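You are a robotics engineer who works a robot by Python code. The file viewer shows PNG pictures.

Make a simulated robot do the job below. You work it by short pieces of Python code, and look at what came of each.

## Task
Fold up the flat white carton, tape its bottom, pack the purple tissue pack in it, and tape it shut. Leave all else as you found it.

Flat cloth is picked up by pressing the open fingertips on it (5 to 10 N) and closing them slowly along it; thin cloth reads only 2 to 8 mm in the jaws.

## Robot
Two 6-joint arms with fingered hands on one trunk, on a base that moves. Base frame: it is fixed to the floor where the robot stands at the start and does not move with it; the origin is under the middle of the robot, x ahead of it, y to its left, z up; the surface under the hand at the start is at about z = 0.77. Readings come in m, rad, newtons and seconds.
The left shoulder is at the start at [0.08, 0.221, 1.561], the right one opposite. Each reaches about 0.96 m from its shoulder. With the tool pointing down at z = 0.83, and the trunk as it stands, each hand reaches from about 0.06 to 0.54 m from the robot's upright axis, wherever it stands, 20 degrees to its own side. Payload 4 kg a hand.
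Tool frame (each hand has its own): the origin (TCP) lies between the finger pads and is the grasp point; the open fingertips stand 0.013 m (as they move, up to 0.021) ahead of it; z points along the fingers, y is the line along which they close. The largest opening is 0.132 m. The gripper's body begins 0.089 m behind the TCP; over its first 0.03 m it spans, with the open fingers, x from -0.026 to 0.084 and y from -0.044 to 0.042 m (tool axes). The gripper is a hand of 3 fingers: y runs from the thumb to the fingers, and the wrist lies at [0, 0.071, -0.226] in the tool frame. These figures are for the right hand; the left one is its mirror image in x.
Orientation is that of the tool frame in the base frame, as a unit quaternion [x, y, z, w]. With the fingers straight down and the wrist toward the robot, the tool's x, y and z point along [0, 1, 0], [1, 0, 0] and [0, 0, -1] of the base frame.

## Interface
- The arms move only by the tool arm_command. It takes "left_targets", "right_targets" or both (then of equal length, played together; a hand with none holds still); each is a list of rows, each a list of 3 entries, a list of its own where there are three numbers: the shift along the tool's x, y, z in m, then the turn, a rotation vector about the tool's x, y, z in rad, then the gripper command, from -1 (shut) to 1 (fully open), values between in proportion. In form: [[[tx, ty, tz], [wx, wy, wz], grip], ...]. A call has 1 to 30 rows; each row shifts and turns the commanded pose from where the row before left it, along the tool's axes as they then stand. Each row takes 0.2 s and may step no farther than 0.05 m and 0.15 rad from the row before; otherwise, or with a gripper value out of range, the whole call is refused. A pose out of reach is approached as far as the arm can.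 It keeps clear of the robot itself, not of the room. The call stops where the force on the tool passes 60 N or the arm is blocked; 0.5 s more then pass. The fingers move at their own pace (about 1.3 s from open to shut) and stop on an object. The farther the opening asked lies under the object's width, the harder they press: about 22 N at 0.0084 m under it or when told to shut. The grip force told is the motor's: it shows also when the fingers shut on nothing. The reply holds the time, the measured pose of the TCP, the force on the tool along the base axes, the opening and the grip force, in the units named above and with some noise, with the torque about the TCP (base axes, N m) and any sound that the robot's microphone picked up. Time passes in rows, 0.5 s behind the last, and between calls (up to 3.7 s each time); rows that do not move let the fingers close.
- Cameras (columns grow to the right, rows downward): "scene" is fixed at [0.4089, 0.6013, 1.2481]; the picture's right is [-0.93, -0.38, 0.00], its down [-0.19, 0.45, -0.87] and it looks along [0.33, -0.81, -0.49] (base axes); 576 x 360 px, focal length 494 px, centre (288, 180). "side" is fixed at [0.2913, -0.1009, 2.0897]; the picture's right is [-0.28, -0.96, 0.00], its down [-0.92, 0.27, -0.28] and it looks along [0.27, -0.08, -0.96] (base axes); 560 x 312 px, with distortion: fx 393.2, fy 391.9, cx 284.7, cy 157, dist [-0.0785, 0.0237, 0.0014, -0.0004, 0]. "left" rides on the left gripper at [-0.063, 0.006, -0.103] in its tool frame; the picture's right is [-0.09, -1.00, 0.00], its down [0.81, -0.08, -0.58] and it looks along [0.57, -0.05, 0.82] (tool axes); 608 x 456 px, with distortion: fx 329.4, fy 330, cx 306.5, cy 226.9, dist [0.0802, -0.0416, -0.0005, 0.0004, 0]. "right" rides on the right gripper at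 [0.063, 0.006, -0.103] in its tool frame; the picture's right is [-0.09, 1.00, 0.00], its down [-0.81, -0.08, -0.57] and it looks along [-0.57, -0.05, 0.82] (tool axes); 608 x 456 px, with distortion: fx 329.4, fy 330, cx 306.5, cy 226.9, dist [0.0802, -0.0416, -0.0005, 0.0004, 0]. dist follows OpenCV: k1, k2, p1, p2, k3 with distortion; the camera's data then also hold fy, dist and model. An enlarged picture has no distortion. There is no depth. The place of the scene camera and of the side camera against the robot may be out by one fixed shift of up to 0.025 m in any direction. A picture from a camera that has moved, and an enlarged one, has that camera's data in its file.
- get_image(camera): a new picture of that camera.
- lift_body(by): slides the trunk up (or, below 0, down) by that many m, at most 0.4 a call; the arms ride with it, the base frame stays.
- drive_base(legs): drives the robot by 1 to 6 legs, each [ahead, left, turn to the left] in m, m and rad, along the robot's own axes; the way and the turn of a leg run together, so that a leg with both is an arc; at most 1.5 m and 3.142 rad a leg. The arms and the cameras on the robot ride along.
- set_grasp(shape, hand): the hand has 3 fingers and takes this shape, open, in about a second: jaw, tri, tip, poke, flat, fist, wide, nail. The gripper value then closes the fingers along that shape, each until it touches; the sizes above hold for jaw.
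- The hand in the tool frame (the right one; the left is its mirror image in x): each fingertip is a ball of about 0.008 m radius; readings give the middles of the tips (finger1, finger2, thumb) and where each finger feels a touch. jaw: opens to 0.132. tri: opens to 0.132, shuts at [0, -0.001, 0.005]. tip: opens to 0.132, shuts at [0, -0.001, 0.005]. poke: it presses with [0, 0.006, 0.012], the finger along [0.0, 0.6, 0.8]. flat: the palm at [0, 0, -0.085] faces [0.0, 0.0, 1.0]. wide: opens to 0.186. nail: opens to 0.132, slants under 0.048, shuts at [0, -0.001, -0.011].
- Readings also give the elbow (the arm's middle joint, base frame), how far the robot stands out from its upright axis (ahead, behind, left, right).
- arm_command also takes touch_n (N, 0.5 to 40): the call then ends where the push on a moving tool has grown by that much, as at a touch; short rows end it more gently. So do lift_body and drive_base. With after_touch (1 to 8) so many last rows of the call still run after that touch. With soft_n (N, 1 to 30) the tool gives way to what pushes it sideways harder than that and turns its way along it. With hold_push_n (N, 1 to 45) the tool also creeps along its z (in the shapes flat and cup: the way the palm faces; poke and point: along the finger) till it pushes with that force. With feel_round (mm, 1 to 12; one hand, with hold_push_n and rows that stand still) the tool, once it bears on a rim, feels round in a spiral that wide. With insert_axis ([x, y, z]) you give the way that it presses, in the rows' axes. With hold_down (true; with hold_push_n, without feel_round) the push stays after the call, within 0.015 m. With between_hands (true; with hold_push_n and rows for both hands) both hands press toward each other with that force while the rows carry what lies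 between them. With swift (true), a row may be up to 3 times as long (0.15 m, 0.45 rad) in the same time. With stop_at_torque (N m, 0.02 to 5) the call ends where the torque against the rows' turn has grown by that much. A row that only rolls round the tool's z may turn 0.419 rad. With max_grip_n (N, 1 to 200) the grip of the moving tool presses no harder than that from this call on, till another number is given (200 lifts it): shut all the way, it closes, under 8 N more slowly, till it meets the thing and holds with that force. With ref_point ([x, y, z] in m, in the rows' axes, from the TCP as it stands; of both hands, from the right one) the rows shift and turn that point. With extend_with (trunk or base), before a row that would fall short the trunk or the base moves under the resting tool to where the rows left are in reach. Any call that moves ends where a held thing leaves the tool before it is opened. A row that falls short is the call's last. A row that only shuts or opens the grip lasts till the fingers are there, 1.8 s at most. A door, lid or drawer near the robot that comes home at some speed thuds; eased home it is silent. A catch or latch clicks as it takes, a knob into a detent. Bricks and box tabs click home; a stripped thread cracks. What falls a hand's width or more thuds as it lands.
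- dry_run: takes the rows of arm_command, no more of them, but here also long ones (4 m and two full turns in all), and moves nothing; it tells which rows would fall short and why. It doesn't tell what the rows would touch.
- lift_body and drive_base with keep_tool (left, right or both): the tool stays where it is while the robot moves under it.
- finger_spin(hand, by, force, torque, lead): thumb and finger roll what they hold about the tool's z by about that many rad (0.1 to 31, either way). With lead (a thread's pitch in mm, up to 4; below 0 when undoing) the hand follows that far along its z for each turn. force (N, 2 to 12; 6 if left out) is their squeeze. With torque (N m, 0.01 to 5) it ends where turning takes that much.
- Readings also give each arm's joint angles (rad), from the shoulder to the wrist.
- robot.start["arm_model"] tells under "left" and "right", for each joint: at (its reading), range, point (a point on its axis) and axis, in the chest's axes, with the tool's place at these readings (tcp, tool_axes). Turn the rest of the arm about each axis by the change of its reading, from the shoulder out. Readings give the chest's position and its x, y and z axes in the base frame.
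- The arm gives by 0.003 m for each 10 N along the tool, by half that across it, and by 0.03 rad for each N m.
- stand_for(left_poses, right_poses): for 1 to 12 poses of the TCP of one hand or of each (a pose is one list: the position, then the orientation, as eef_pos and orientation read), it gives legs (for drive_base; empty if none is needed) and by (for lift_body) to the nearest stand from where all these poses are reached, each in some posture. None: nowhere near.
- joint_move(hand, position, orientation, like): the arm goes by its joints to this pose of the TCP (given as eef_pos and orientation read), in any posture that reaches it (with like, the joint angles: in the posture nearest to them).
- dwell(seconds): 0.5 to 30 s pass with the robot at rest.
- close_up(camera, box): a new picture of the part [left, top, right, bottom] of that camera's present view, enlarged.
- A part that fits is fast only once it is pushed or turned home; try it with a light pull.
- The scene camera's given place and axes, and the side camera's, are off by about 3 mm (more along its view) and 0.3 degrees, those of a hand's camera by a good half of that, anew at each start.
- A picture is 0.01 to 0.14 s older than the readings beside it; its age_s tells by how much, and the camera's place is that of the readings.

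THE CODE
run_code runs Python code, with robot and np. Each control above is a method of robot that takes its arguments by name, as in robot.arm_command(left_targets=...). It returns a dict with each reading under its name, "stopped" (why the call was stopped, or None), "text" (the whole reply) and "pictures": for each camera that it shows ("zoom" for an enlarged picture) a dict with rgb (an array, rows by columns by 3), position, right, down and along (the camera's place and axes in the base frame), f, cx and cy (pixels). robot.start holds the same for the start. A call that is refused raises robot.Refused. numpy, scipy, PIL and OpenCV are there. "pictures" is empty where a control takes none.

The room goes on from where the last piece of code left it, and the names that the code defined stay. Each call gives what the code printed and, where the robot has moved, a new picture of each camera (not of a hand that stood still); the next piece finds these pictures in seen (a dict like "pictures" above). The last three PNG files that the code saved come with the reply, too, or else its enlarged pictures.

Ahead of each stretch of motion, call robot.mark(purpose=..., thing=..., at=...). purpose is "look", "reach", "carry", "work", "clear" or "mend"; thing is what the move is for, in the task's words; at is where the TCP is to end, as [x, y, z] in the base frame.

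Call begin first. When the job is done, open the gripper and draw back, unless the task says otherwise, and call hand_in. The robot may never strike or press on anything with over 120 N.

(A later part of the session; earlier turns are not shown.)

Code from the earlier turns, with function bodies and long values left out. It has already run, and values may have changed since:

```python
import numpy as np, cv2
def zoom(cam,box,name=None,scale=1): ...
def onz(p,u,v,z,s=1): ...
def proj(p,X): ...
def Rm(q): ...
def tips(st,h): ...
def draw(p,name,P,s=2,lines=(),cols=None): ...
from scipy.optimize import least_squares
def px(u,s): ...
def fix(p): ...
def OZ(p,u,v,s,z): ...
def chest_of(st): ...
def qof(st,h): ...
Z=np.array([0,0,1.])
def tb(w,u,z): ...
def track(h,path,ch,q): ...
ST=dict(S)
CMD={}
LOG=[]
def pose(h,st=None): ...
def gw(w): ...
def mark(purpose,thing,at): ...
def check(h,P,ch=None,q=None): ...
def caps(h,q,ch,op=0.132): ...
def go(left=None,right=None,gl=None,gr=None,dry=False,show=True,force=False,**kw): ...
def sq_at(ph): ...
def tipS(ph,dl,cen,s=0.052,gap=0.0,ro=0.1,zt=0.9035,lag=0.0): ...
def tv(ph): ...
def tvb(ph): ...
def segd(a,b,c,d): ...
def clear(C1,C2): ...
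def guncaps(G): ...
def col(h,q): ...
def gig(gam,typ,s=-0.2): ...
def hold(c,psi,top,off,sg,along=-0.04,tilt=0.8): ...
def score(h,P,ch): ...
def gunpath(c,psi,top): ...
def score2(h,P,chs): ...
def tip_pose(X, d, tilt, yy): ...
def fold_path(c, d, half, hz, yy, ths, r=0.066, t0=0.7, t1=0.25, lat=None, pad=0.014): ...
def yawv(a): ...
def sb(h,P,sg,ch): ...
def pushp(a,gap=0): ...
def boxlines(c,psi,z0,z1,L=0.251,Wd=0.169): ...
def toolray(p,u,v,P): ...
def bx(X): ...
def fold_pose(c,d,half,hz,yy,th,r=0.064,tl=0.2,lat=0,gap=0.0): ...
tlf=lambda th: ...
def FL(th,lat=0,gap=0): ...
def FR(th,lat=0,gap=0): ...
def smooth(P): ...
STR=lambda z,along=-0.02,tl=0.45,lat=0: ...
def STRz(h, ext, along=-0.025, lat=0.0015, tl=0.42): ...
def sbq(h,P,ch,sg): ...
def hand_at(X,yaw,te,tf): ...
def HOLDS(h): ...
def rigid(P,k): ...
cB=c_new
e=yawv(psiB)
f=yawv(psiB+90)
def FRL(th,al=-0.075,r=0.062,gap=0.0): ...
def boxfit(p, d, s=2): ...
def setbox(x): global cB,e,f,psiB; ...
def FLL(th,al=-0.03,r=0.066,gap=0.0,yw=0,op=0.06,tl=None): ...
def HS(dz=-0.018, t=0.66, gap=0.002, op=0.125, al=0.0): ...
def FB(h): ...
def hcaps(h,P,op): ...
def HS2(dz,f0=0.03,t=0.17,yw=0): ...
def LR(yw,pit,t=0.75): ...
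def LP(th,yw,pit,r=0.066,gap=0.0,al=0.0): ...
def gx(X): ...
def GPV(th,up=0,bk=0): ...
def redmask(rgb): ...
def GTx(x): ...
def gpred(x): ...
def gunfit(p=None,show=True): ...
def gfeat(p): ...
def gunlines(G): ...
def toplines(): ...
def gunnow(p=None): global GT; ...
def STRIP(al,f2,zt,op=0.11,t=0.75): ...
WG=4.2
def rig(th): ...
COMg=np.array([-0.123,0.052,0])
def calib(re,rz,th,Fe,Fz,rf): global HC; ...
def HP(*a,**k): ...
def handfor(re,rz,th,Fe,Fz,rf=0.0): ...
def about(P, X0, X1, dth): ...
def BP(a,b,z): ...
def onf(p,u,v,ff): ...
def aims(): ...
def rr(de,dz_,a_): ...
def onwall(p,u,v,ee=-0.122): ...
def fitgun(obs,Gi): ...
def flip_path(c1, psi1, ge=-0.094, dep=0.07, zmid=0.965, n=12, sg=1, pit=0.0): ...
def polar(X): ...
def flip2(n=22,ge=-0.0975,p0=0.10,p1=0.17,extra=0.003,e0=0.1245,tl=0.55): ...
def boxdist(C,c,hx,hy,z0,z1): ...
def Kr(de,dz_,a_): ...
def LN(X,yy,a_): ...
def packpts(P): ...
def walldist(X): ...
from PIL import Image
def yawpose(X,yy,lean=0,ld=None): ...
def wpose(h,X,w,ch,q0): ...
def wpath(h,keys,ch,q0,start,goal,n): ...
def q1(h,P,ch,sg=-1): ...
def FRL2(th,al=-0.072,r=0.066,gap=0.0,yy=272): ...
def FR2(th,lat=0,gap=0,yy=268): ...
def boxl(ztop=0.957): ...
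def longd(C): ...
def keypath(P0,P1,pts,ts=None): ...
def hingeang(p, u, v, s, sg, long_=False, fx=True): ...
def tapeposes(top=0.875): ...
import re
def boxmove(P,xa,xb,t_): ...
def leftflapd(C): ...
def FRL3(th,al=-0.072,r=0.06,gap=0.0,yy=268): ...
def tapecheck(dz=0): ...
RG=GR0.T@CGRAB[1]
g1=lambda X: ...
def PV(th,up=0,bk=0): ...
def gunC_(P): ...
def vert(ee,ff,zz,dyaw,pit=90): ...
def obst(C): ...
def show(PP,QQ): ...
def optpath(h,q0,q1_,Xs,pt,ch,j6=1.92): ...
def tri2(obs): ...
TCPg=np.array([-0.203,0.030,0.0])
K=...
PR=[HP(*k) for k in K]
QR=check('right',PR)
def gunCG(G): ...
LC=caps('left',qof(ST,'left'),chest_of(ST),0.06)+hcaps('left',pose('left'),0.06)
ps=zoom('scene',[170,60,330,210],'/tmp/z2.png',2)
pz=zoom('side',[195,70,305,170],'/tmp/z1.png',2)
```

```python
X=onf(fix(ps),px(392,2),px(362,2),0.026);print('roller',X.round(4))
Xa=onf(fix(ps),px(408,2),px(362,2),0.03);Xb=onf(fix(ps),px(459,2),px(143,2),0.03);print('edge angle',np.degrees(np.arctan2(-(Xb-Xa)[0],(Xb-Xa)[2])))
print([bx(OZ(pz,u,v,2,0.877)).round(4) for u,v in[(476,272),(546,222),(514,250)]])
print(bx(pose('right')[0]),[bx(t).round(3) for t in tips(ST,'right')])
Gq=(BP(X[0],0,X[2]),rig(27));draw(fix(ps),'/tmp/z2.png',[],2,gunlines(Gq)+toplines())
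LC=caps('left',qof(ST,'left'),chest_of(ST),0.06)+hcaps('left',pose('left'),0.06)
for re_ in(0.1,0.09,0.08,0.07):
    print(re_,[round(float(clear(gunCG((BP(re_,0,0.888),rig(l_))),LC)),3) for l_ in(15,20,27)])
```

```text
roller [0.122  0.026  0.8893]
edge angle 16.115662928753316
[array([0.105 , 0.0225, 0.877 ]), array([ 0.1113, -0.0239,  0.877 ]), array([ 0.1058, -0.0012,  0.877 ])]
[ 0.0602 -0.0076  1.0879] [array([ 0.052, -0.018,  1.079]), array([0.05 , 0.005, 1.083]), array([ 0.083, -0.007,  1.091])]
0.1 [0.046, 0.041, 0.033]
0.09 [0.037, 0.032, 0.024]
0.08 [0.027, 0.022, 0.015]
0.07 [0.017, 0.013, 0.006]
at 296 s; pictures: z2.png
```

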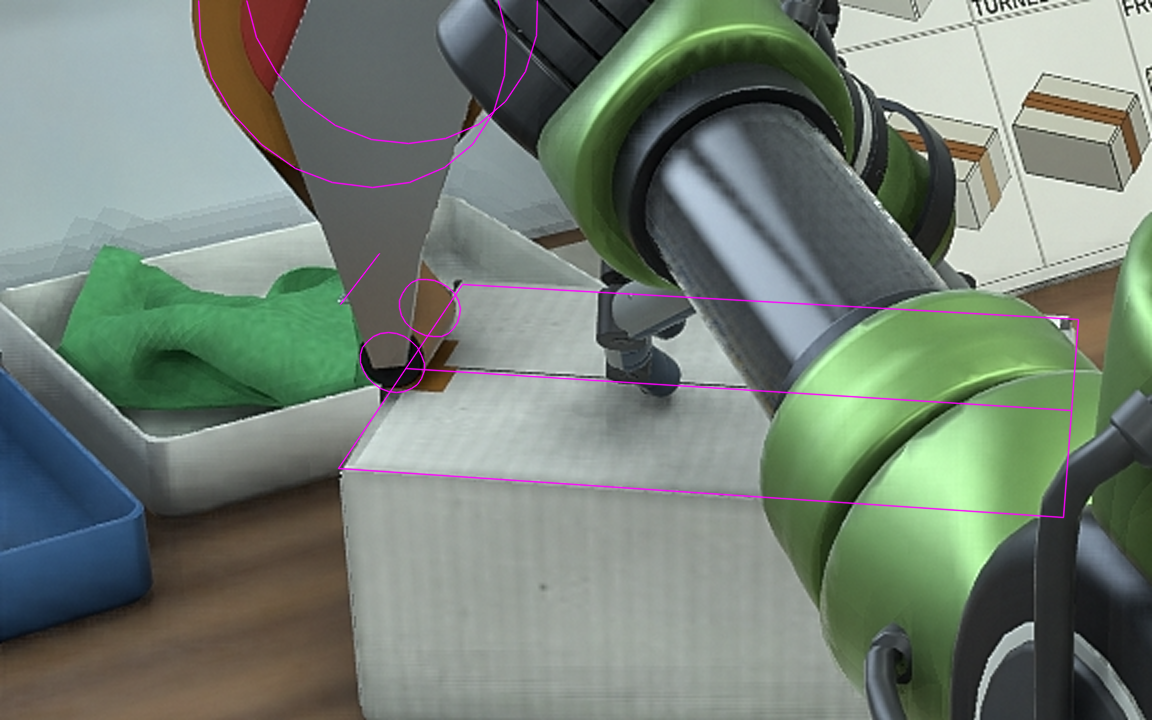

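```python
calib(0.122,0.889,26,0.8,6.5,0)
K=[(0.115,0.889,26,0.6,7),(0.105,0.889,25.5,0.4,7.3),(0.095,0.889,25,0.3,7.5),(0.088,0.889,25,0.3,7.5)]
PR=[HP(*k) for k in K];check('right',PR);print([bx(P[0]).round(3) for P in PR],[round(float(np.degrees(lg(P[1]@CMD['right'][1].T)@f)),1) for P in PR])
r=go(right=PR+[PR[-1]]*2);print(FB('left'),FB('right'),np.array(ST['right_mean force'])@np.array([e,f,Z]).T)
ps=zoom('scene',[170,60,330,210],'/tmp/z2.png',2)
```

```text
[ 0.0016 -0.0005  0.005 ] [[ 0.285 -0.11   0.952]
 [-0.031 -0.994 -0.105]
 [ 0.958 -0.    -0.287]]
right margins [1.58 1.62 0.82 2.22 0.5  0.12] maxstep 0.03 end [-0.27  0.5   1.75  0.64 -1.51  2.89]
[array([ 0.053, -0.005,  1.082]), array([ 0.045, -0.005,  1.082]), array([ 0.037, -0.005,  1.082]), array([ 0.03 , -0.005,  1.082])] [-0.1, 0.2, 0.5, 0.5]
t 297.4 stopped: None
   | left_mean force: [-1.02, 0.77, 13.75]
   | left_touch: [-, [0.0162, 0.0385, 0.0146], [0.0051, -0.0427, 0.0142]]
   | right_mean force: [0.18, 0.24, 2.3]
   | right_touch: [[0.0109, 0.0045, 0.0028], [-0.0121, 0.006, 0.0061], [-0.0002, -0.0168, 0.0043]]
   | right joints allow a turn about the tool's z of: [0.0, -1.222]
   | heard: rip
  left tb [0.1929 0.2719 0.8921] err [ 0.4 -1.5  8.5] rot [-0.011 -0.007 -0.004] F [-2.6  0.2 14.2] M [-0.33  0.13 -0.08] w 0.0596 g 0.0 q [-0.21 -0.01  1.79 -2.3   1.38 -2.22]
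  right tb [0.2299 0.2964 1.0867] err [ 1.8 -2.   4.3] rot [ 0.012 -0.014 -0.003] F [ 0.8 -0.3  1.9] M [ 0.21 -0.21  0.01] w 0.0186 g 21.8 q [-0.26  0.49  1.78  0.65 -1.51  2.89]
(array([-1.6,  2.1, 14.2]), array([-0.13,  0.33, -0.08])) (array([ 0.3, -0.8,  1.9]), array([-0.01, -0.3 ,  0.01])) [0.2332 0.1887 2.3   ]
at 297 s; pictures: scene, right, side, z2.png
```

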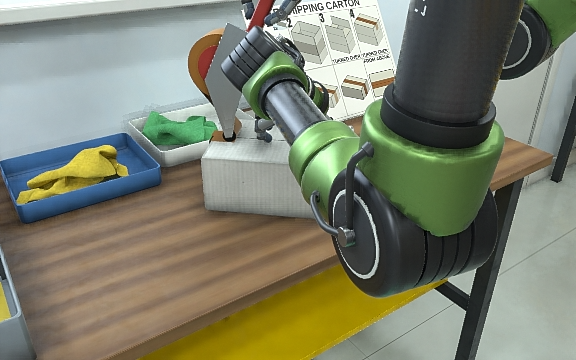

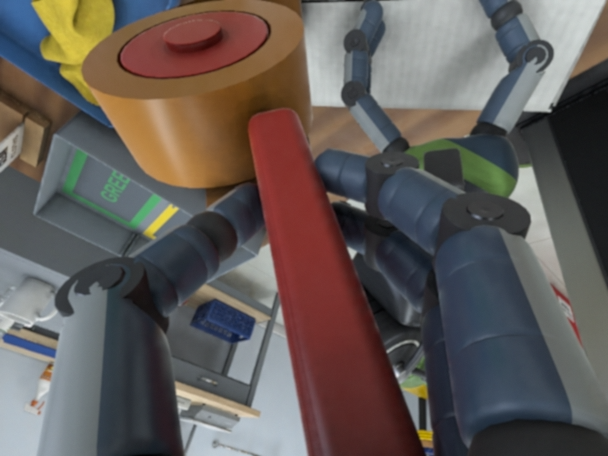

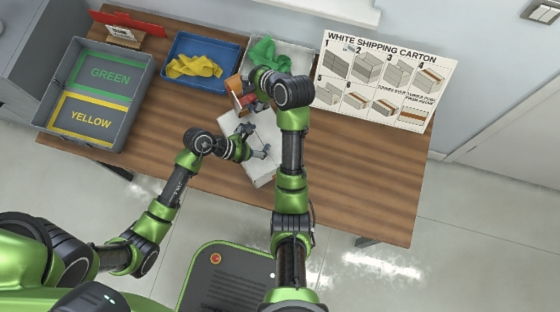

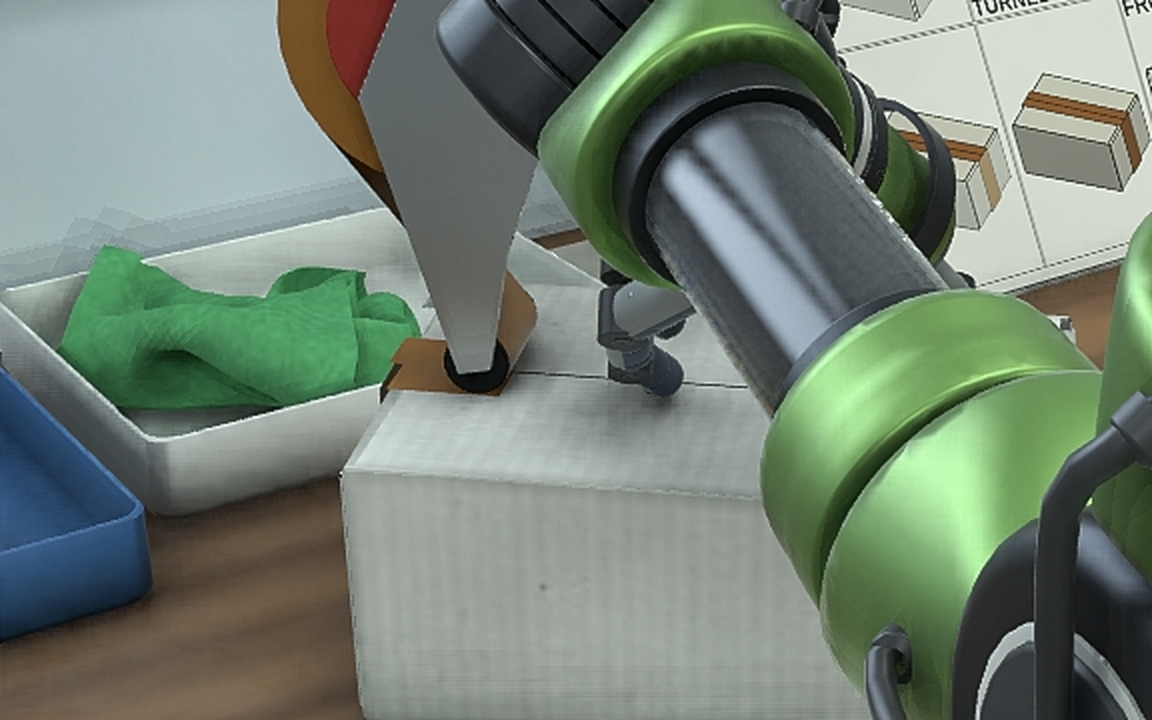

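```python
PS=STRIP(-0.035,0.068,0.8748,0.11);P0=CMD['left']
KL=keypath(P0,PS,[P0[0]+Z*0.016+f*0.002,P0[0]+Z*0.023+f*0.02-e*0.008,(P0[0]+PS[0])/2+Z*0.024+f*0.01-e*0.004,PS[0]+Z*0.02-f*0.004,PS[0]+Z*0.01,PS[0]+Z*0.003],[0,0.3,0.65,0.95,1,1])
QL=check('left',KL);print(bx(PS[0]),[round(float(col('left',q)),2) for q in QL])
Gq=(BP(0.09,0,0.889),rig(25));RC=gunCG(Gq)+caps('right',qof(ST,'right'),chest_of(ST),0.02)+hcaps('right',pose('right'),0.02)
print([round(float(clear(hcaps('left',P,o)+caps('left',q,chest_of(ST),o),RC)),3) for P,q,o in zip(KL,QL,[0.06,0.06,0.085,0.11,0.11,0.11,0.11])])
mark('work','white carton (hold it by the lid margin)',PS[0])
r=go(left=KL,gl=[gw(0.06),gw(0.06),gw(0.11)]);print(FB('left'),FB('right'),[bx(t).round(3) for t in tips(ST,'left')])
pz=zoom('side',[195,80,315,200],'/tmp/z1.png',2)
```

```text
left margins [1.66 1.1  0.7  0.54 0.28 0.55] maxstep 0.12 end [-0.08 -0.06  1.81 -2.21  1.71 -2.46]
[-0.0351  0.0666  0.8822] [0.18, 0.17, 0.17, 0.17, 0.16, 0.16, 0.16]
[0.024, 0.03, 0.029, 0.032, 0.037, 0.038, 0.039]
t 299.1 stopped: None
   | left_touch: [-, [0.0151, 0.068, 0.0135], [0.0044, -0.0713, 0.0116]]
   | right_touch: [[0.0107, 0.0038, 0.0029], [-0.0115, 0.0056, 0.0045], [0.0001, -0.0173, 0.0035]]
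   | left joints allow a turn about the tool's z of: [0.698, -1.92]
  left tb [0.1314 0.2989 0.891 ] err [-0.2 -1.8  8.8] rot [-0.018 -0.008 -0.003] F [ 1.7  0.  16.8] M [-0.35  0.27  0.08] w 0.1101 g 0.0 q [-0.07 -0.07  1.85 -2.19  1.72 -2.45]
  right tb [0.2295 0.2962 1.0866] err [ 1.4 -2.2  4.2] rot [ 0.012 -0.014 -0.003] F [-0.1  1.4  2.6] M [ 0.19 -0.3   0.04] w 0.0187 g 22.1 q [-0.26  0.49  1.78  0.65 -1.51  2.89]
(array([ 1.2, -1.2, 16.8]), array([-0.05,  0.43,  0.08])) (array([1. , 1. , 2.6]), array([-0.09, -0.35,  0.04])) [array([0.025, 0.05 , 0.899]), array([0.027, 0.066, 0.883]), array([-0.101,  0.067,  0.884])]
at 299 s; pictures: scene, left, side, z1.png
```

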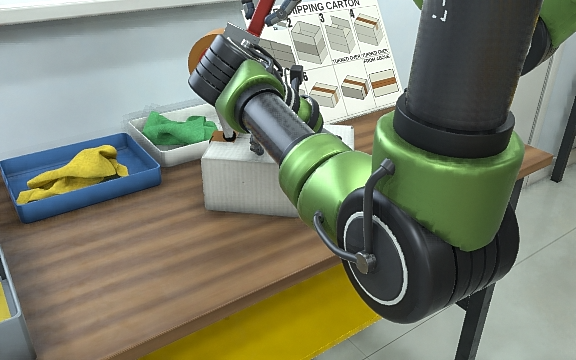

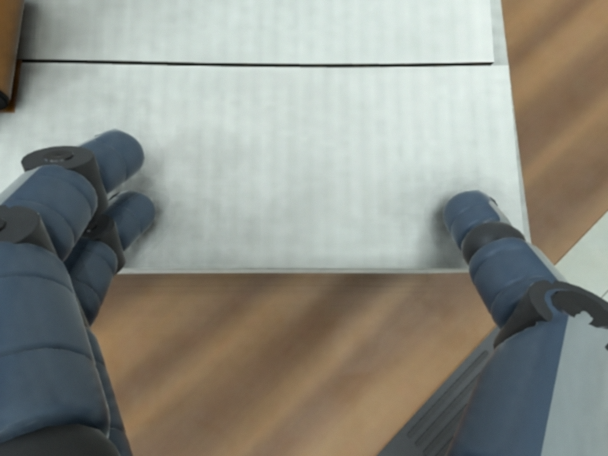

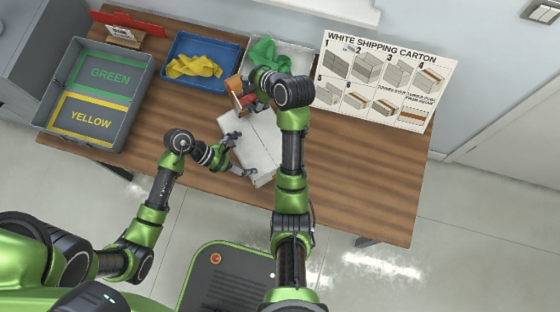

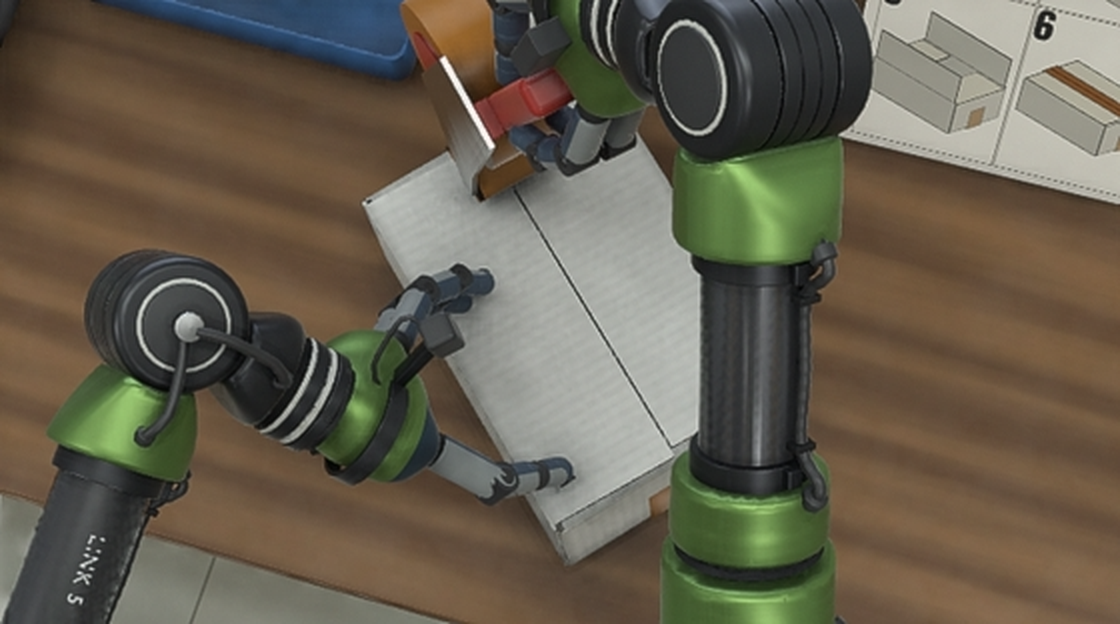

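```python
X=onf(fix(ps),px(477,2),px(367,2),0.026);print('roller',X.round(4))
e1=yawv(47.4);c1=tb(0.2,0.2846,0)
def hlean(R,ee): A=R@RG.T;return np.degrees(np.arctan2(A[:,0]@ee,-A[2,0]))
for i in range(54,69):
    g=lambda k:np.array(eval(re.search(k+r': (.*)',LOG[i]).group(1)))
    p=g('right_eef_pos');R=Rm(g('right_orientation'));F=g('right_contact_force');M=g('right_moment')
    print(i,round((p-c1)@e1,3),round(p[2]-0.961,3),'hand lean',round(hlean(R,e1),1),'Fe',round(F@e1,1),'Fz',round(F[2]+4.2,1),'M',round(M@yawv(137.4),2))
print('now',bx(pose('right')[0]),hlean(pose('right')[1],e),hlean(CMD['right'][1],e))
def handfor(re_,rz,th,Fe,Fz,rf=0.0):
    Rg=rig(th);X=np.r_[cB[:2],rz]+e*re_+f*rf;Fc=e*Fe+Z*Fz;tc=X+Rg@TCPg
    M=(np.cross(X-tc,Fc)+np.cross(Rg@(COMg-TCPg),-Z*WG))@f
    return tc-(Fc-Z*WG)*0.0004,rv(-f*0.05*M)@Rg
calib(X[0],0.889,25,0.2,6.6,0)
es=np.linspace(X[0],-0.112,14)[1:]
K=[(e_,0.8885,np.interp(-e_,[-0.09,-0.02,0.112],[25,28,50]),0.2,7.2) for e_ in es]
PR=[HP(*k) for k in K];QR=check('right',PR);ch=chest_of(ST)
LC=caps('left',qof(ST,'left'),ch,0.11)+hcaps('left',pose('left'),0.11)
print([round(float(clear(gunCG((BP(k[0],0,k[1]),rig(k[2]))),LC)),3) for k in K]);print([round(float(clear(caps('right',q,ch,0.02),LC)),3) for q in QR],[round(float(col('right',q)),3) for q in QR]);print(QR[-1],bx(PR[-1][0]),hlean(PR[-1][1],e))
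```

```text
roller [0.09   0.026  0.8894]
54 0.192 0.159 hand lean 0.8 Fe -0.3 Fz 0.9 M 0.13
55 0.153 0.156 hand lean 0.9 Fe 1.8 Fz 0.1 M -0.3
56 0.141 0.17 hand lean 1.5 Fe 4.6 Fz 0.4 M -0.57
57 0.142 0.157 hand lean -1.8 Fe 5.4 Fz 0.2 M -0.99
58 0.132 0.213 hand lean -1.4 Fe 6.0 Fz 3.2 M -1.11
59 0.095 0.215 hand lean -0.9 Fe 0.7 Fz 7.2 M 0.04
60 0.095 0.213 hand lean -1.3 Fe 0.7 Fz 4.8 M 0.21
61 -0.101 0.207 hand lean 21.5 Fe 0.5 Fz 5.6 M -0.11
62 -0.232 0.179 hand lean 35.8 Fe 0.8 Fz 7.9 M -0.66
63 -0.275 0.136 hand lean 62.1 Fe 0.5 Fz 1.6 M 0.1
64 -0.284 0.134 hand lean 51.9 Fe 0.5 Fz 0.1 M 0.29
65 -0.278 0.134 hand lean 59.2 Fe -0.7 Fz 0.7 M 0.52
66 -0.275 0.121 hand lean 62.0 Fe -4.6 Fz 1.1 M 0.92
67 -0.291 0.085 hand lean 69.5 Fe -4.4 Fz 1.0 M 0.9
68 -0.236 0.127 hand lean 50.4 Fe -7.9 Fz 3.1 M 1.04
now [ 0.0289 -0.0076  1.0866] 13.279061366170055 12.22423982053354
[ 0.0014 -0.0026  0.005 ] [[ 0.28  -0.211  0.936]
 [-0.061 -0.977 -0.202]
 [ 0.958 -0.    -0.287]]
right margins [1.41 0.95 0.25 1.52 0.38 0.12] maxstep 0.1 end [ 0.45 -0.2   2.31  1.34 -1.62  2.36]
[0.027, 0.019, 0.011, 0.007, 0.012, 0.015, 0.011, 0.012, 0.017, 0.027, 0.028, 0.024, 0.026]
[0.079, 0.075, 0.073, 0.075, 0.08, 0.087, 0.094, 0.105, 0.119, 0.135, 0.153, 0.171, 0.185] [0.298, 0.293, 0.288, 0.282, 0.273, 0.258, 0.24, 0.22, 0.197, 0.172, 0.147, 0.122, 0.099]
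[ 0.4545 -0.2003  2.3117  1.3433 -1.6235  2.3567] [-0.249  -0.005   1.0379] 35.808022410865725
at 299 s; pictures: none, as the robot has not moved
```

```python
def handfor(re_,rz,th,Fe,Fz,rf=0.0):
    Rg=rig(th);X=np.r_[cB[:2],rz]+e*re_+f*rf;Fc=e*Fe+Z*Fz;tc=X+Rg@TCPg
    M=(np.cross(X-tc,Fc)+np.cross(Rg@(COMg-TCPg),-Z*WG))@f
    return tc-(Fc-Z*WG)*0.0004,rv(-f*(0.05*M+0.21*np.tanh(M/0.12)))@Rg
calib(0.09,0.8892,25,0.2,6.6,0)
es=np.r_[0.08,np.linspace(0.065,-0.095,11),-0.106,-0.114]
K=[(e_,0.8887,np.interp(-e_,[-0.09,-0.02,0.114],[25,28,49]),0.2,7.2,np.interp(-e_,[-0.09,-0.06,0.03,0.114],[0,-0.002,-0.002,0])) for e_ in es]
PR=[HP(*k) for k in K];QR=check('right',PR);print([round(float(hlean(P[1],e)),1) for P in PR],bx(PR[-1][0]))
mark('work','tape gun along the top seam of the carton',PR[-1][0])
r=go(right=PR+[PR[-1]]*2);print(FB('left'),FB('right'),np.array(ST['right_mean force'])@np.array([e,f,Z]).T,bx(pose('right')[0]),hlean(pose('right')[1],e))
pz=zoom('side',[195,80,315,200],'/tmp/z1.png',2)
pl=robot.get_image(camera='left')['pictures']['left'];Image.fromarray(pl['rgb']).resize((1216,912),Image.LANCZOS).save('/tmp/l.png')
```

```text
[ 0.002  -0.0023  0.005 ] [[ 0.287 -0.017  0.958]
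 [-0.005 -1.    -0.017]
 [ 0.958 -0.    -0.287]]
right margins [1.43 0.97 0.24 1.55 0.37 0.12] maxstep 0.09 end [ 0.44 -0.19  2.32  1.31 -1.63  2.39]
[12.1, 12.6, 13.2, 13.8, 14.7, 17.0, 19.3, 21.7, 24.1, 26.4, 28.8, 31.2, 32.8, 34.0] [-0.2483 -0.005   1.0403]
t 302.9 stopped: None
   | left_mean force: [0.96, -0.16, 18.7]
   | left_touch: [-, [0.0163, 0.0682, 0.0137], [0.0046, -0.0707, 0.0117]]
   | right_mean force: [0.5, 0.04, 3.88]
   | right_touch: [[0.0112, 0.0048, 0.0024], [-0.0122, 0.0045, 0.004], [-0.0001, -0.0175, 0.0042]]
   | right joints allow a turn about the tool's z of: [0.524, -0.698]
   | heard: rip, rip, rip
  left tb [0.1311 0.2991 0.8913] err [-0.5 -1.6  9.1] rot [-0.019 -0.004 -0.005] F [ 0.5  0.8 19.3] M [-0.34  0.35  0.  ] w 0.1128 g 2.1 q [-0.07 -0.07  1.85 -2.19  1.72 -2.45]
  right tb [0.0396 0.0944 1.0447] err [ 2.6 -2.2  4.4] rot [ 0.025 -0.027 -0.001] F [-0.3  0.3  3.6] M [ 0.64 -0.67 -0.06] w 0.0193 g 21.6 q [ 0.46 -0.19  2.33  1.35 -1.63  2.37]
(array([ 1. ,  0.2, 19.3]), array([0.02, 0.49, 0.  ])) (array([0. , 0.4, 3.6]), array([-0.05, -0.93, -0.06])) [ 0.4946 -0.0835  3.88  ] [-0.2482 -0.0084  1.0447] 36.13302823098016
at 303 s; pictures: scene, right, side, z1.png, l.png
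```

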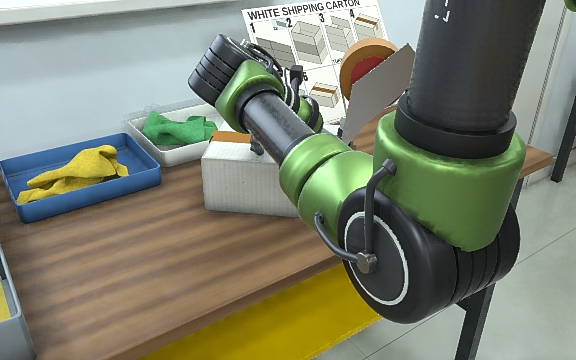

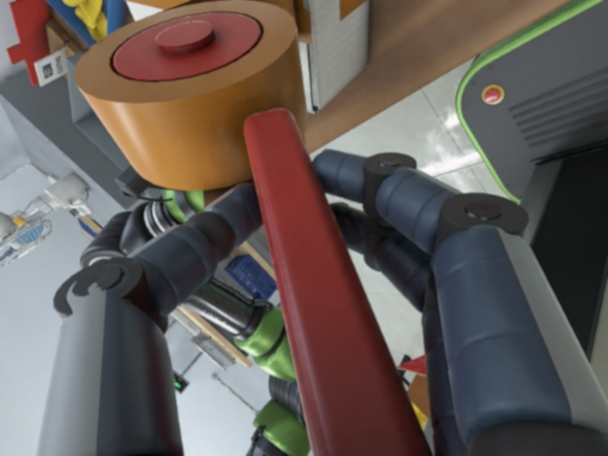

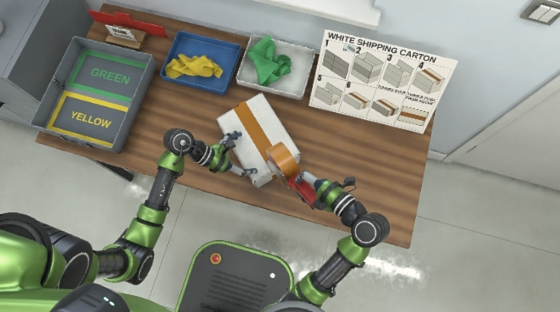

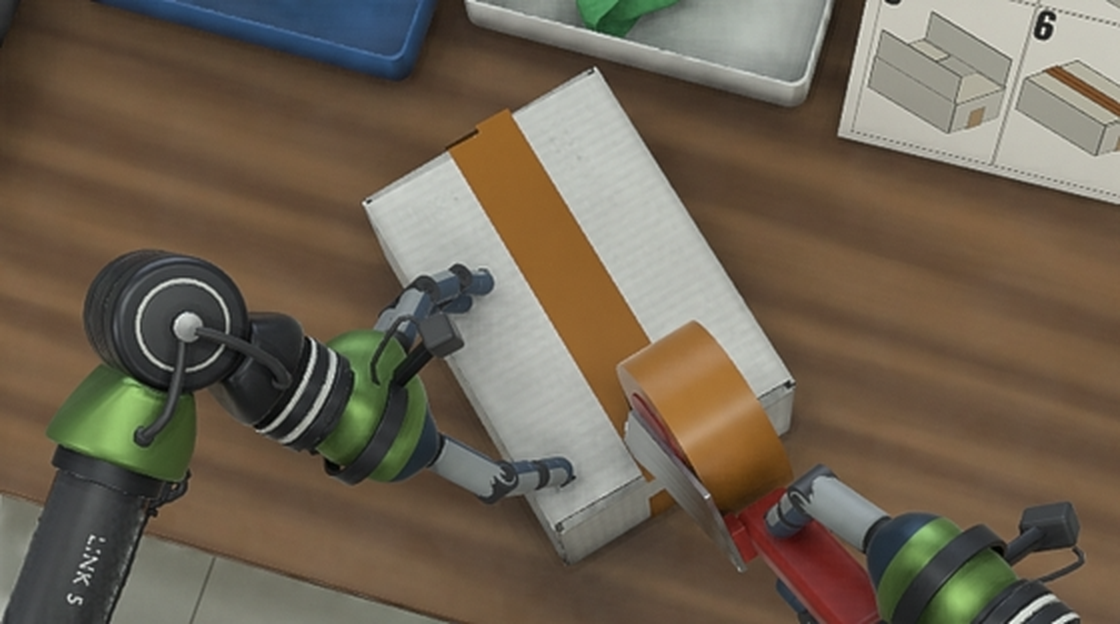

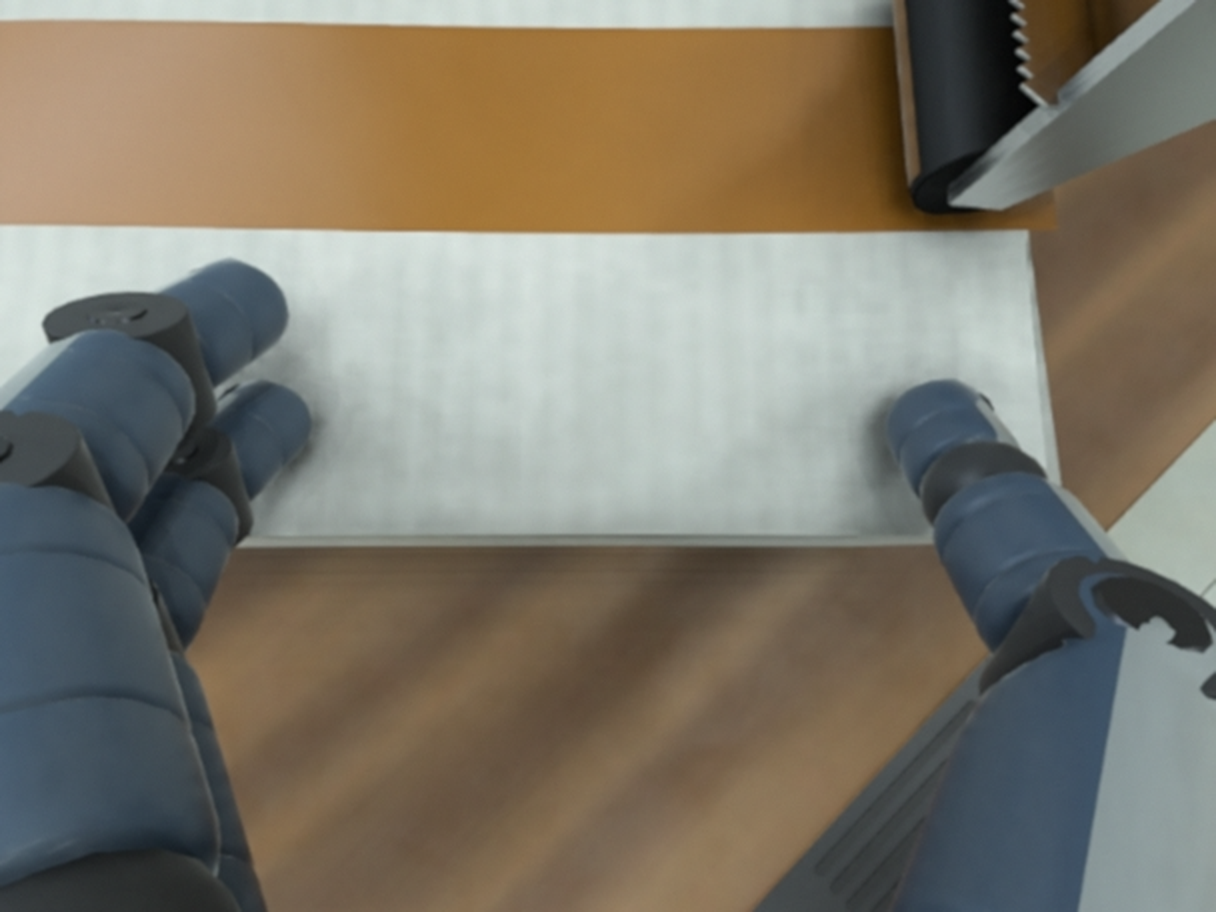

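```python
r_=least_squares(lambda v:proj(pl,BP(v[0],v[1],0.889))-[px(952,2),px(186,2)],[-0.11,0.026]);print('roller end',r_.x.round(4))
print('edge',[bx(onz(pl,px(u,2),px(v,2),0.876)).round(4) for u,v in[(1030,232),(1056,228),(1048,400),(500,231)]])
Xr=r_.x[0];tc=bx(pose('right')[0]);d=np.hypot(tc[0]-Xr,tc[2]-0.889);ang=np.degrees(np.arctan2(Xr-tc[0],tc[2]-0.889))+np.degrees(np.arctan2(0.03,0.203));print(d,ang)
calib(Xr,0.889,ang,0.4,8.1,r_.x[1]-0.026)
K=[(Xr-0.003,0.889,50.5,0,5),(Xr-0.005,0.889,50.5,0,3.3),(Xr-0.006,0.889,50.5,0,2.7),(Xr-0.007,0.889,50.5,0,2.3),(Xr-0.008,0.889,50.5,0,1.9),(Xr-0.01,0.889,50.5,0,1.2),(-0.13,0.889,50.5,0,0),(-0.14,0.883,50.5,0,0),(-0.143,0.873,50.5,0,0),(-0.139,0.864,50.5,-1,0),(-0.1375,0.86,50.5,-5.5,0),(-0.1375,0.82,51,-5.5,0)]
PR=[HP(*k) for k in K];QR=check('right',PR);print([round(float(hlean(P[1],e)),1) for P in PR],[bx(P[0]).round(3).tolist() for P in PR]);print([round(float(col('right',q)),3) for q in QR])
```

```text
roller end [-0.0983  0.0226]
edge [array([-0.1206,  0.0255,  0.876 ]), array([-0.126 ,  0.0247,  0.876 ]), array([-0.1212,  0.0614,  0.876 ]), array([-0.0094,  0.0245,  0.876 ])]
0.21611915484697405 52.31602818484461
[-0.0086 -0.0029  0.0016] [[ 0.286 -0.065  0.956]
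 [-0.019 -0.998 -0.062]
 [ 0.958 -0.    -0.287]]
right margins [1.12 0.83 0.23 1.03 0.25 0.58] maxstep 0.13 end [ 0.73 -0.32  1.93  1.82 -1.76  1.8 ]
[33.8, 36.6, 41.6, 47.0, 52.3, 57.5, 59.6, 59.6, 59.6, 60.2, 62.1, 62.6] [[-0.246, -0.002, 1.046], [-0.249, -0.002, 1.046], [-0.25, -0.002, 1.046], [-0.251, -0.002, 1.045], [-0.253, -0.002, 1.045], [-0.255, -0.002, 1.044], [-0.277, -0.002, 1.044], [-0.287, -0.002, 1.038], [-0.29, -0.002, 1.028], [-0.285, -0.002, 1.019], [-0.282, -0.002, 1.015], [-0.283, -0.002, 0.974]]
[0.109, 0.099, 0.084, 0.069, 0.058, 0.049, 0.042, 0.041, 0.039, 0.037, 0.036, 0.036]
at 303 s; pictures: none, as the robot has not moved
```

```python
ps=zoom('scene',[290,30,430,170],'/tmp/z2.png',2)
Gq=(BP(-0.104,-0.002,0.889),rig(51.5))
draw(pl,'/tmp/l.png',[],2,gunlines(Gq)+toplines());draw(fix(ps),'/tmp/z2.png',[pose('right')[0]],2,gunlines(Gq)+toplines());draw(fix(pz),'/tmp/z1.png',[pose('right')[0]]+list(tips(ST,'right')),2,gunlines(Gq)+toplines())
print((Gq[1].T@(pose('right')[0]-Gq[0])).round(4),[(Gq[1].T@(t-Gq[0])).round(4) for t in tips(ST,'right')])
```

```text
code6:12: RuntimeWarning: invalid value encountered in cast
  U=np.array([(proj(p,X)+0.5)*s-0.5 for X in L]).round().astype(np.int32)
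[-0.2098  0.0321  0.0064] [array([-0.2056,  0.0214,  0.0169]), array([-0.2107,  0.0223, -0.0064]), array([-0.2003,  0.0543,  0.0055])]
at 303 s; pictures: l.png, z2.png, z1.png
```

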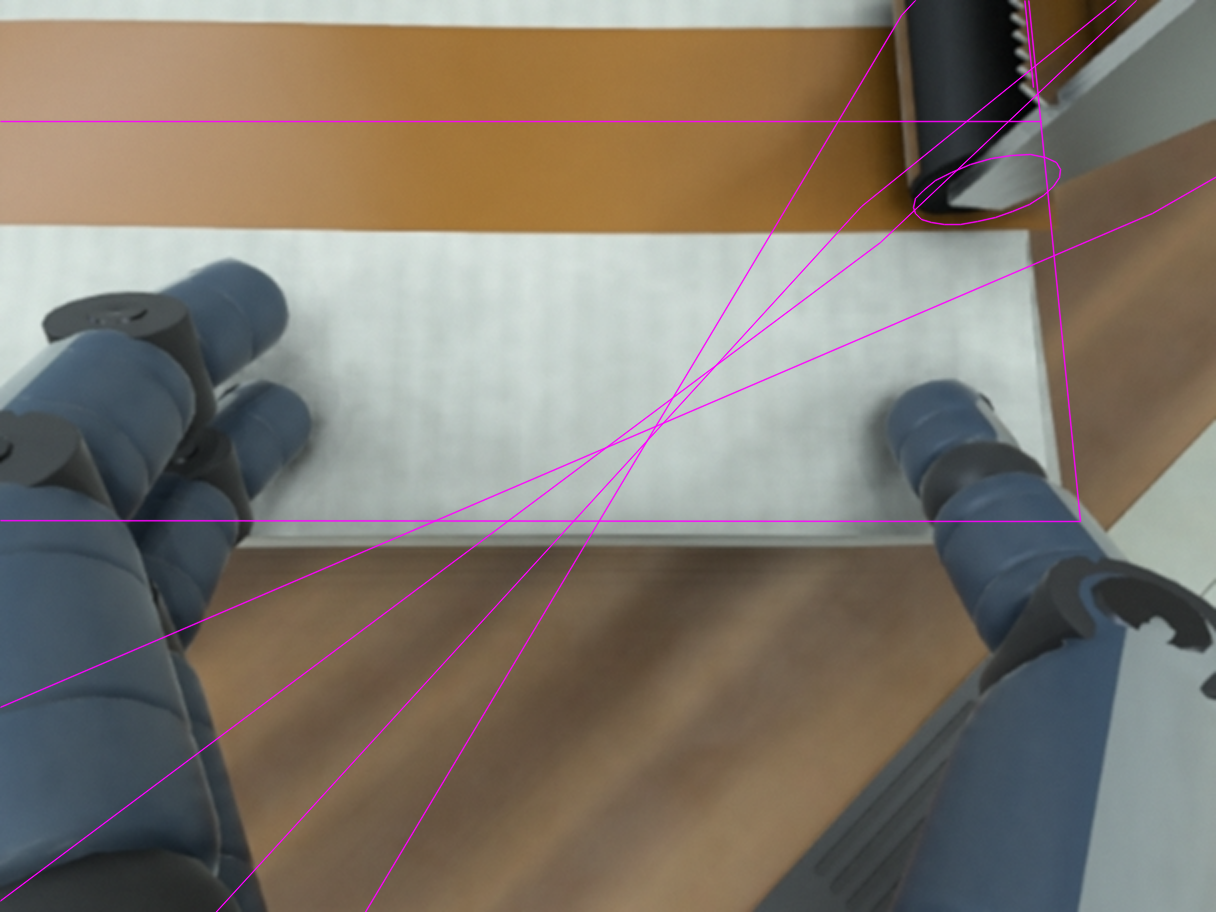

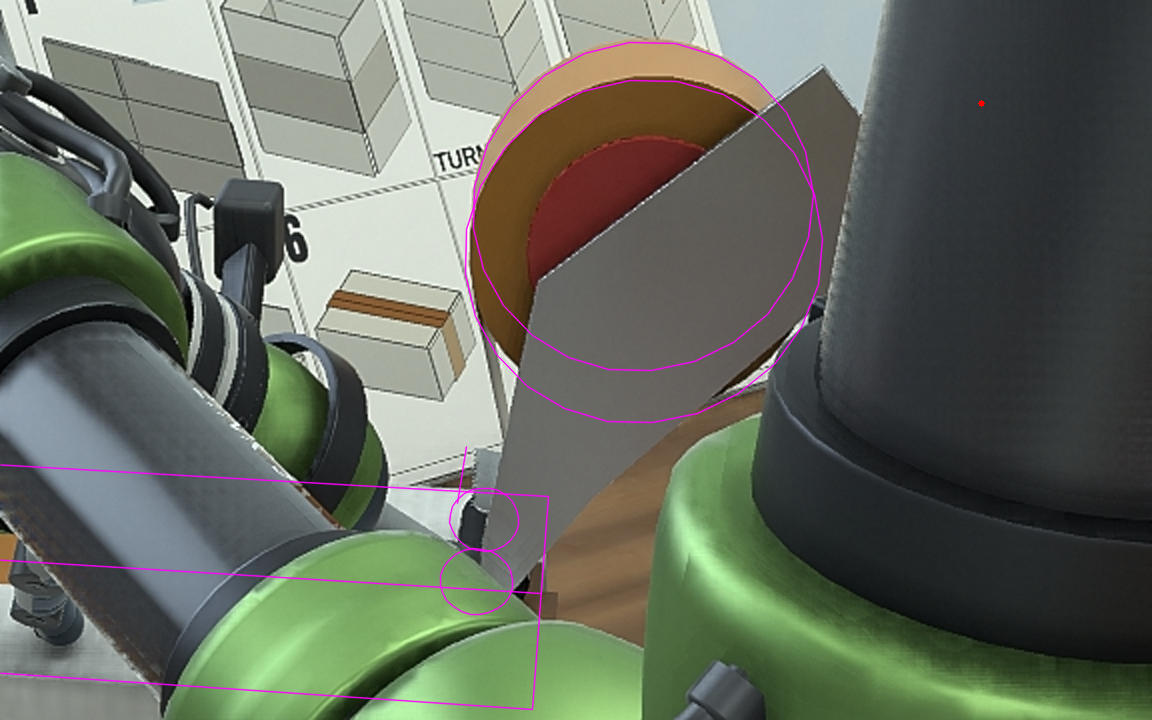

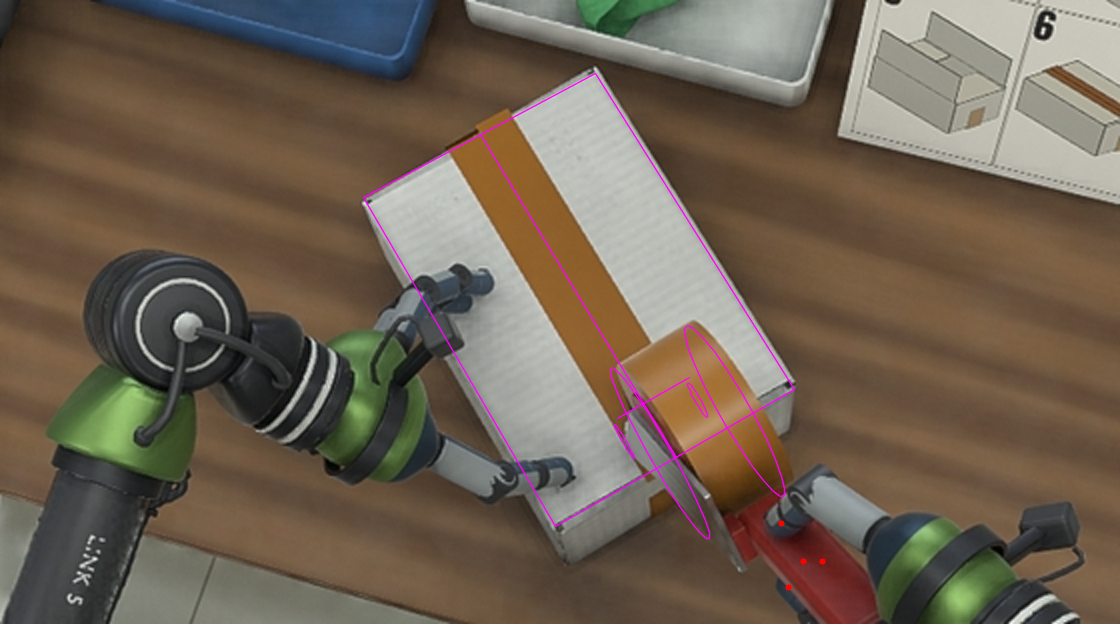

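```python
def HG(re_,rz,th,hl,df=-0.003,de=0,dz=0):
    a=np.radians(th-8.4);A=rig(hl)
    return BP(re_-0.206*np.sin(a)+de,df,rz+0.206*np.cos(a)+dz),A@RG
print(bx(HG(-0.109,0.889,50.5,34)[0]),bx(CMD['right'][0]),lg(HG(-0.109,0.889,50.5,34)[1]@CMD['right'][1].T).round(3))
K=[(-0.112,0.889,50.5,38,-0.004,-0.002,-0.002),(-0.115,0.889,50.5,44,-0.004,-0.002,-0.001),(-0.118,0.889,50.5,50,-0.003,-0.002,0),(-0.122,0.889,50.5,56,-0.003,-0.002,0),(-0.131,0.889,50.5,61,-0.003,-0.001,0),(-0.142,0.884,50.5,62,-0.002,0,0),(-0.146,0.874,50.5,62,-0.002,0,0),(-0.143,0.865,50.5,62,-0.002,0,0),(-0.139,0.859,50.5,63,-0.002,0.001,0),(-0.139,0.856,50.5,64.5,-0.002,0.002,0)]
PR=[HG(*k) for k in K];QR=check('right',PR);print([round(float(col('right',q)),3) for q in QR])
mark('work','tape gun on the near end wall of the carton',PR[-1][0])
r=go(right=PR+[PR[-1]]*2);print(FB('left'),FB('right'),np.array(ST['right_mean force'])@np.array([e,f,Z]).T,bx(pose('right')[0]),hlean(pose('right')[1],e))
pz=zoom('side',[225,120,335,215],'/tmp/z1.png',2)
ps=zoom('scene',[290,60,430,220],'/tmp/z2.png',2)
pl=robot.get_image(camera='left')['pictures']['left'];Image.fromarray(pl['rgb']).resize((1216,912),Image.LANCZOS).save('/tmp/l.png')
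```

```text
[-0.2471 -0.003   1.0418] [-0.2483 -0.005   1.0403] [-0.     0.001  0.   ]
right margins [1.13 0.83 0.26 1.   0.28 0.67] maxstep 0.11 end [ 0.71 -0.32  2.01  1.86 -1.71  1.87]
[0.093, 0.076, 0.061, 0.05, 0.043, 0.039, 0.038, 0.037, 0.036, 0.036]
t 305.5 stopped: None
   | left_mean force: [0.38, 0.68, 18.53]
   | left_touch: [-, [0.016, 0.068, 0.0132], [0.0056, -0.0708, 0.0127]]
   | right_mean force: [0.52, -0.13, -4.29]
   | right_touch: [[0.012, 0.0036, 0.0036], [-0.0123, 0.0034, 0.0033], [-0.0003, -0.0181, 0.0042]]
   | right joints allow a turn about the tool's z of: [0.349, -0.524]
  left tb [0.1313 0.2987 0.8909] err [-0.3 -2.   8.7] rot [-0.02  -0.004 -0.008] F [-0.5  0.9 18.5] M [-0.33  0.33 -0.04] w 0.1098 g 0.7 q [-0.07 -0.07  1.84 -2.19  1.73 -2.45]
  right tb [0.0173 0.0785 1.0094] err [ 0.8 -0.8  0.6] rot [-0.001 -0.001 -0.003] F [ 0.6  0.2 -4.6] M [-0.29  0.24 -0.02] w 0.0193 g 21.5 q [ 0.71 -0.33  2.03  1.86 -1.71  1.86]
(array([ 0.3,  0.9, 18.5]), array([ 0.02,  0.47, -0.04])) (array([ 0.6, -0.2, -4.6]), array([-0.03,  0.38, -0.02])) [ 0.4724 -0.2532 -4.29  ] [-0.2751 -0.0031  1.0094] 64.51113008571092
at 306 s; pictures: scene, right, left, side, z1.png, z2.png, l.png
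```

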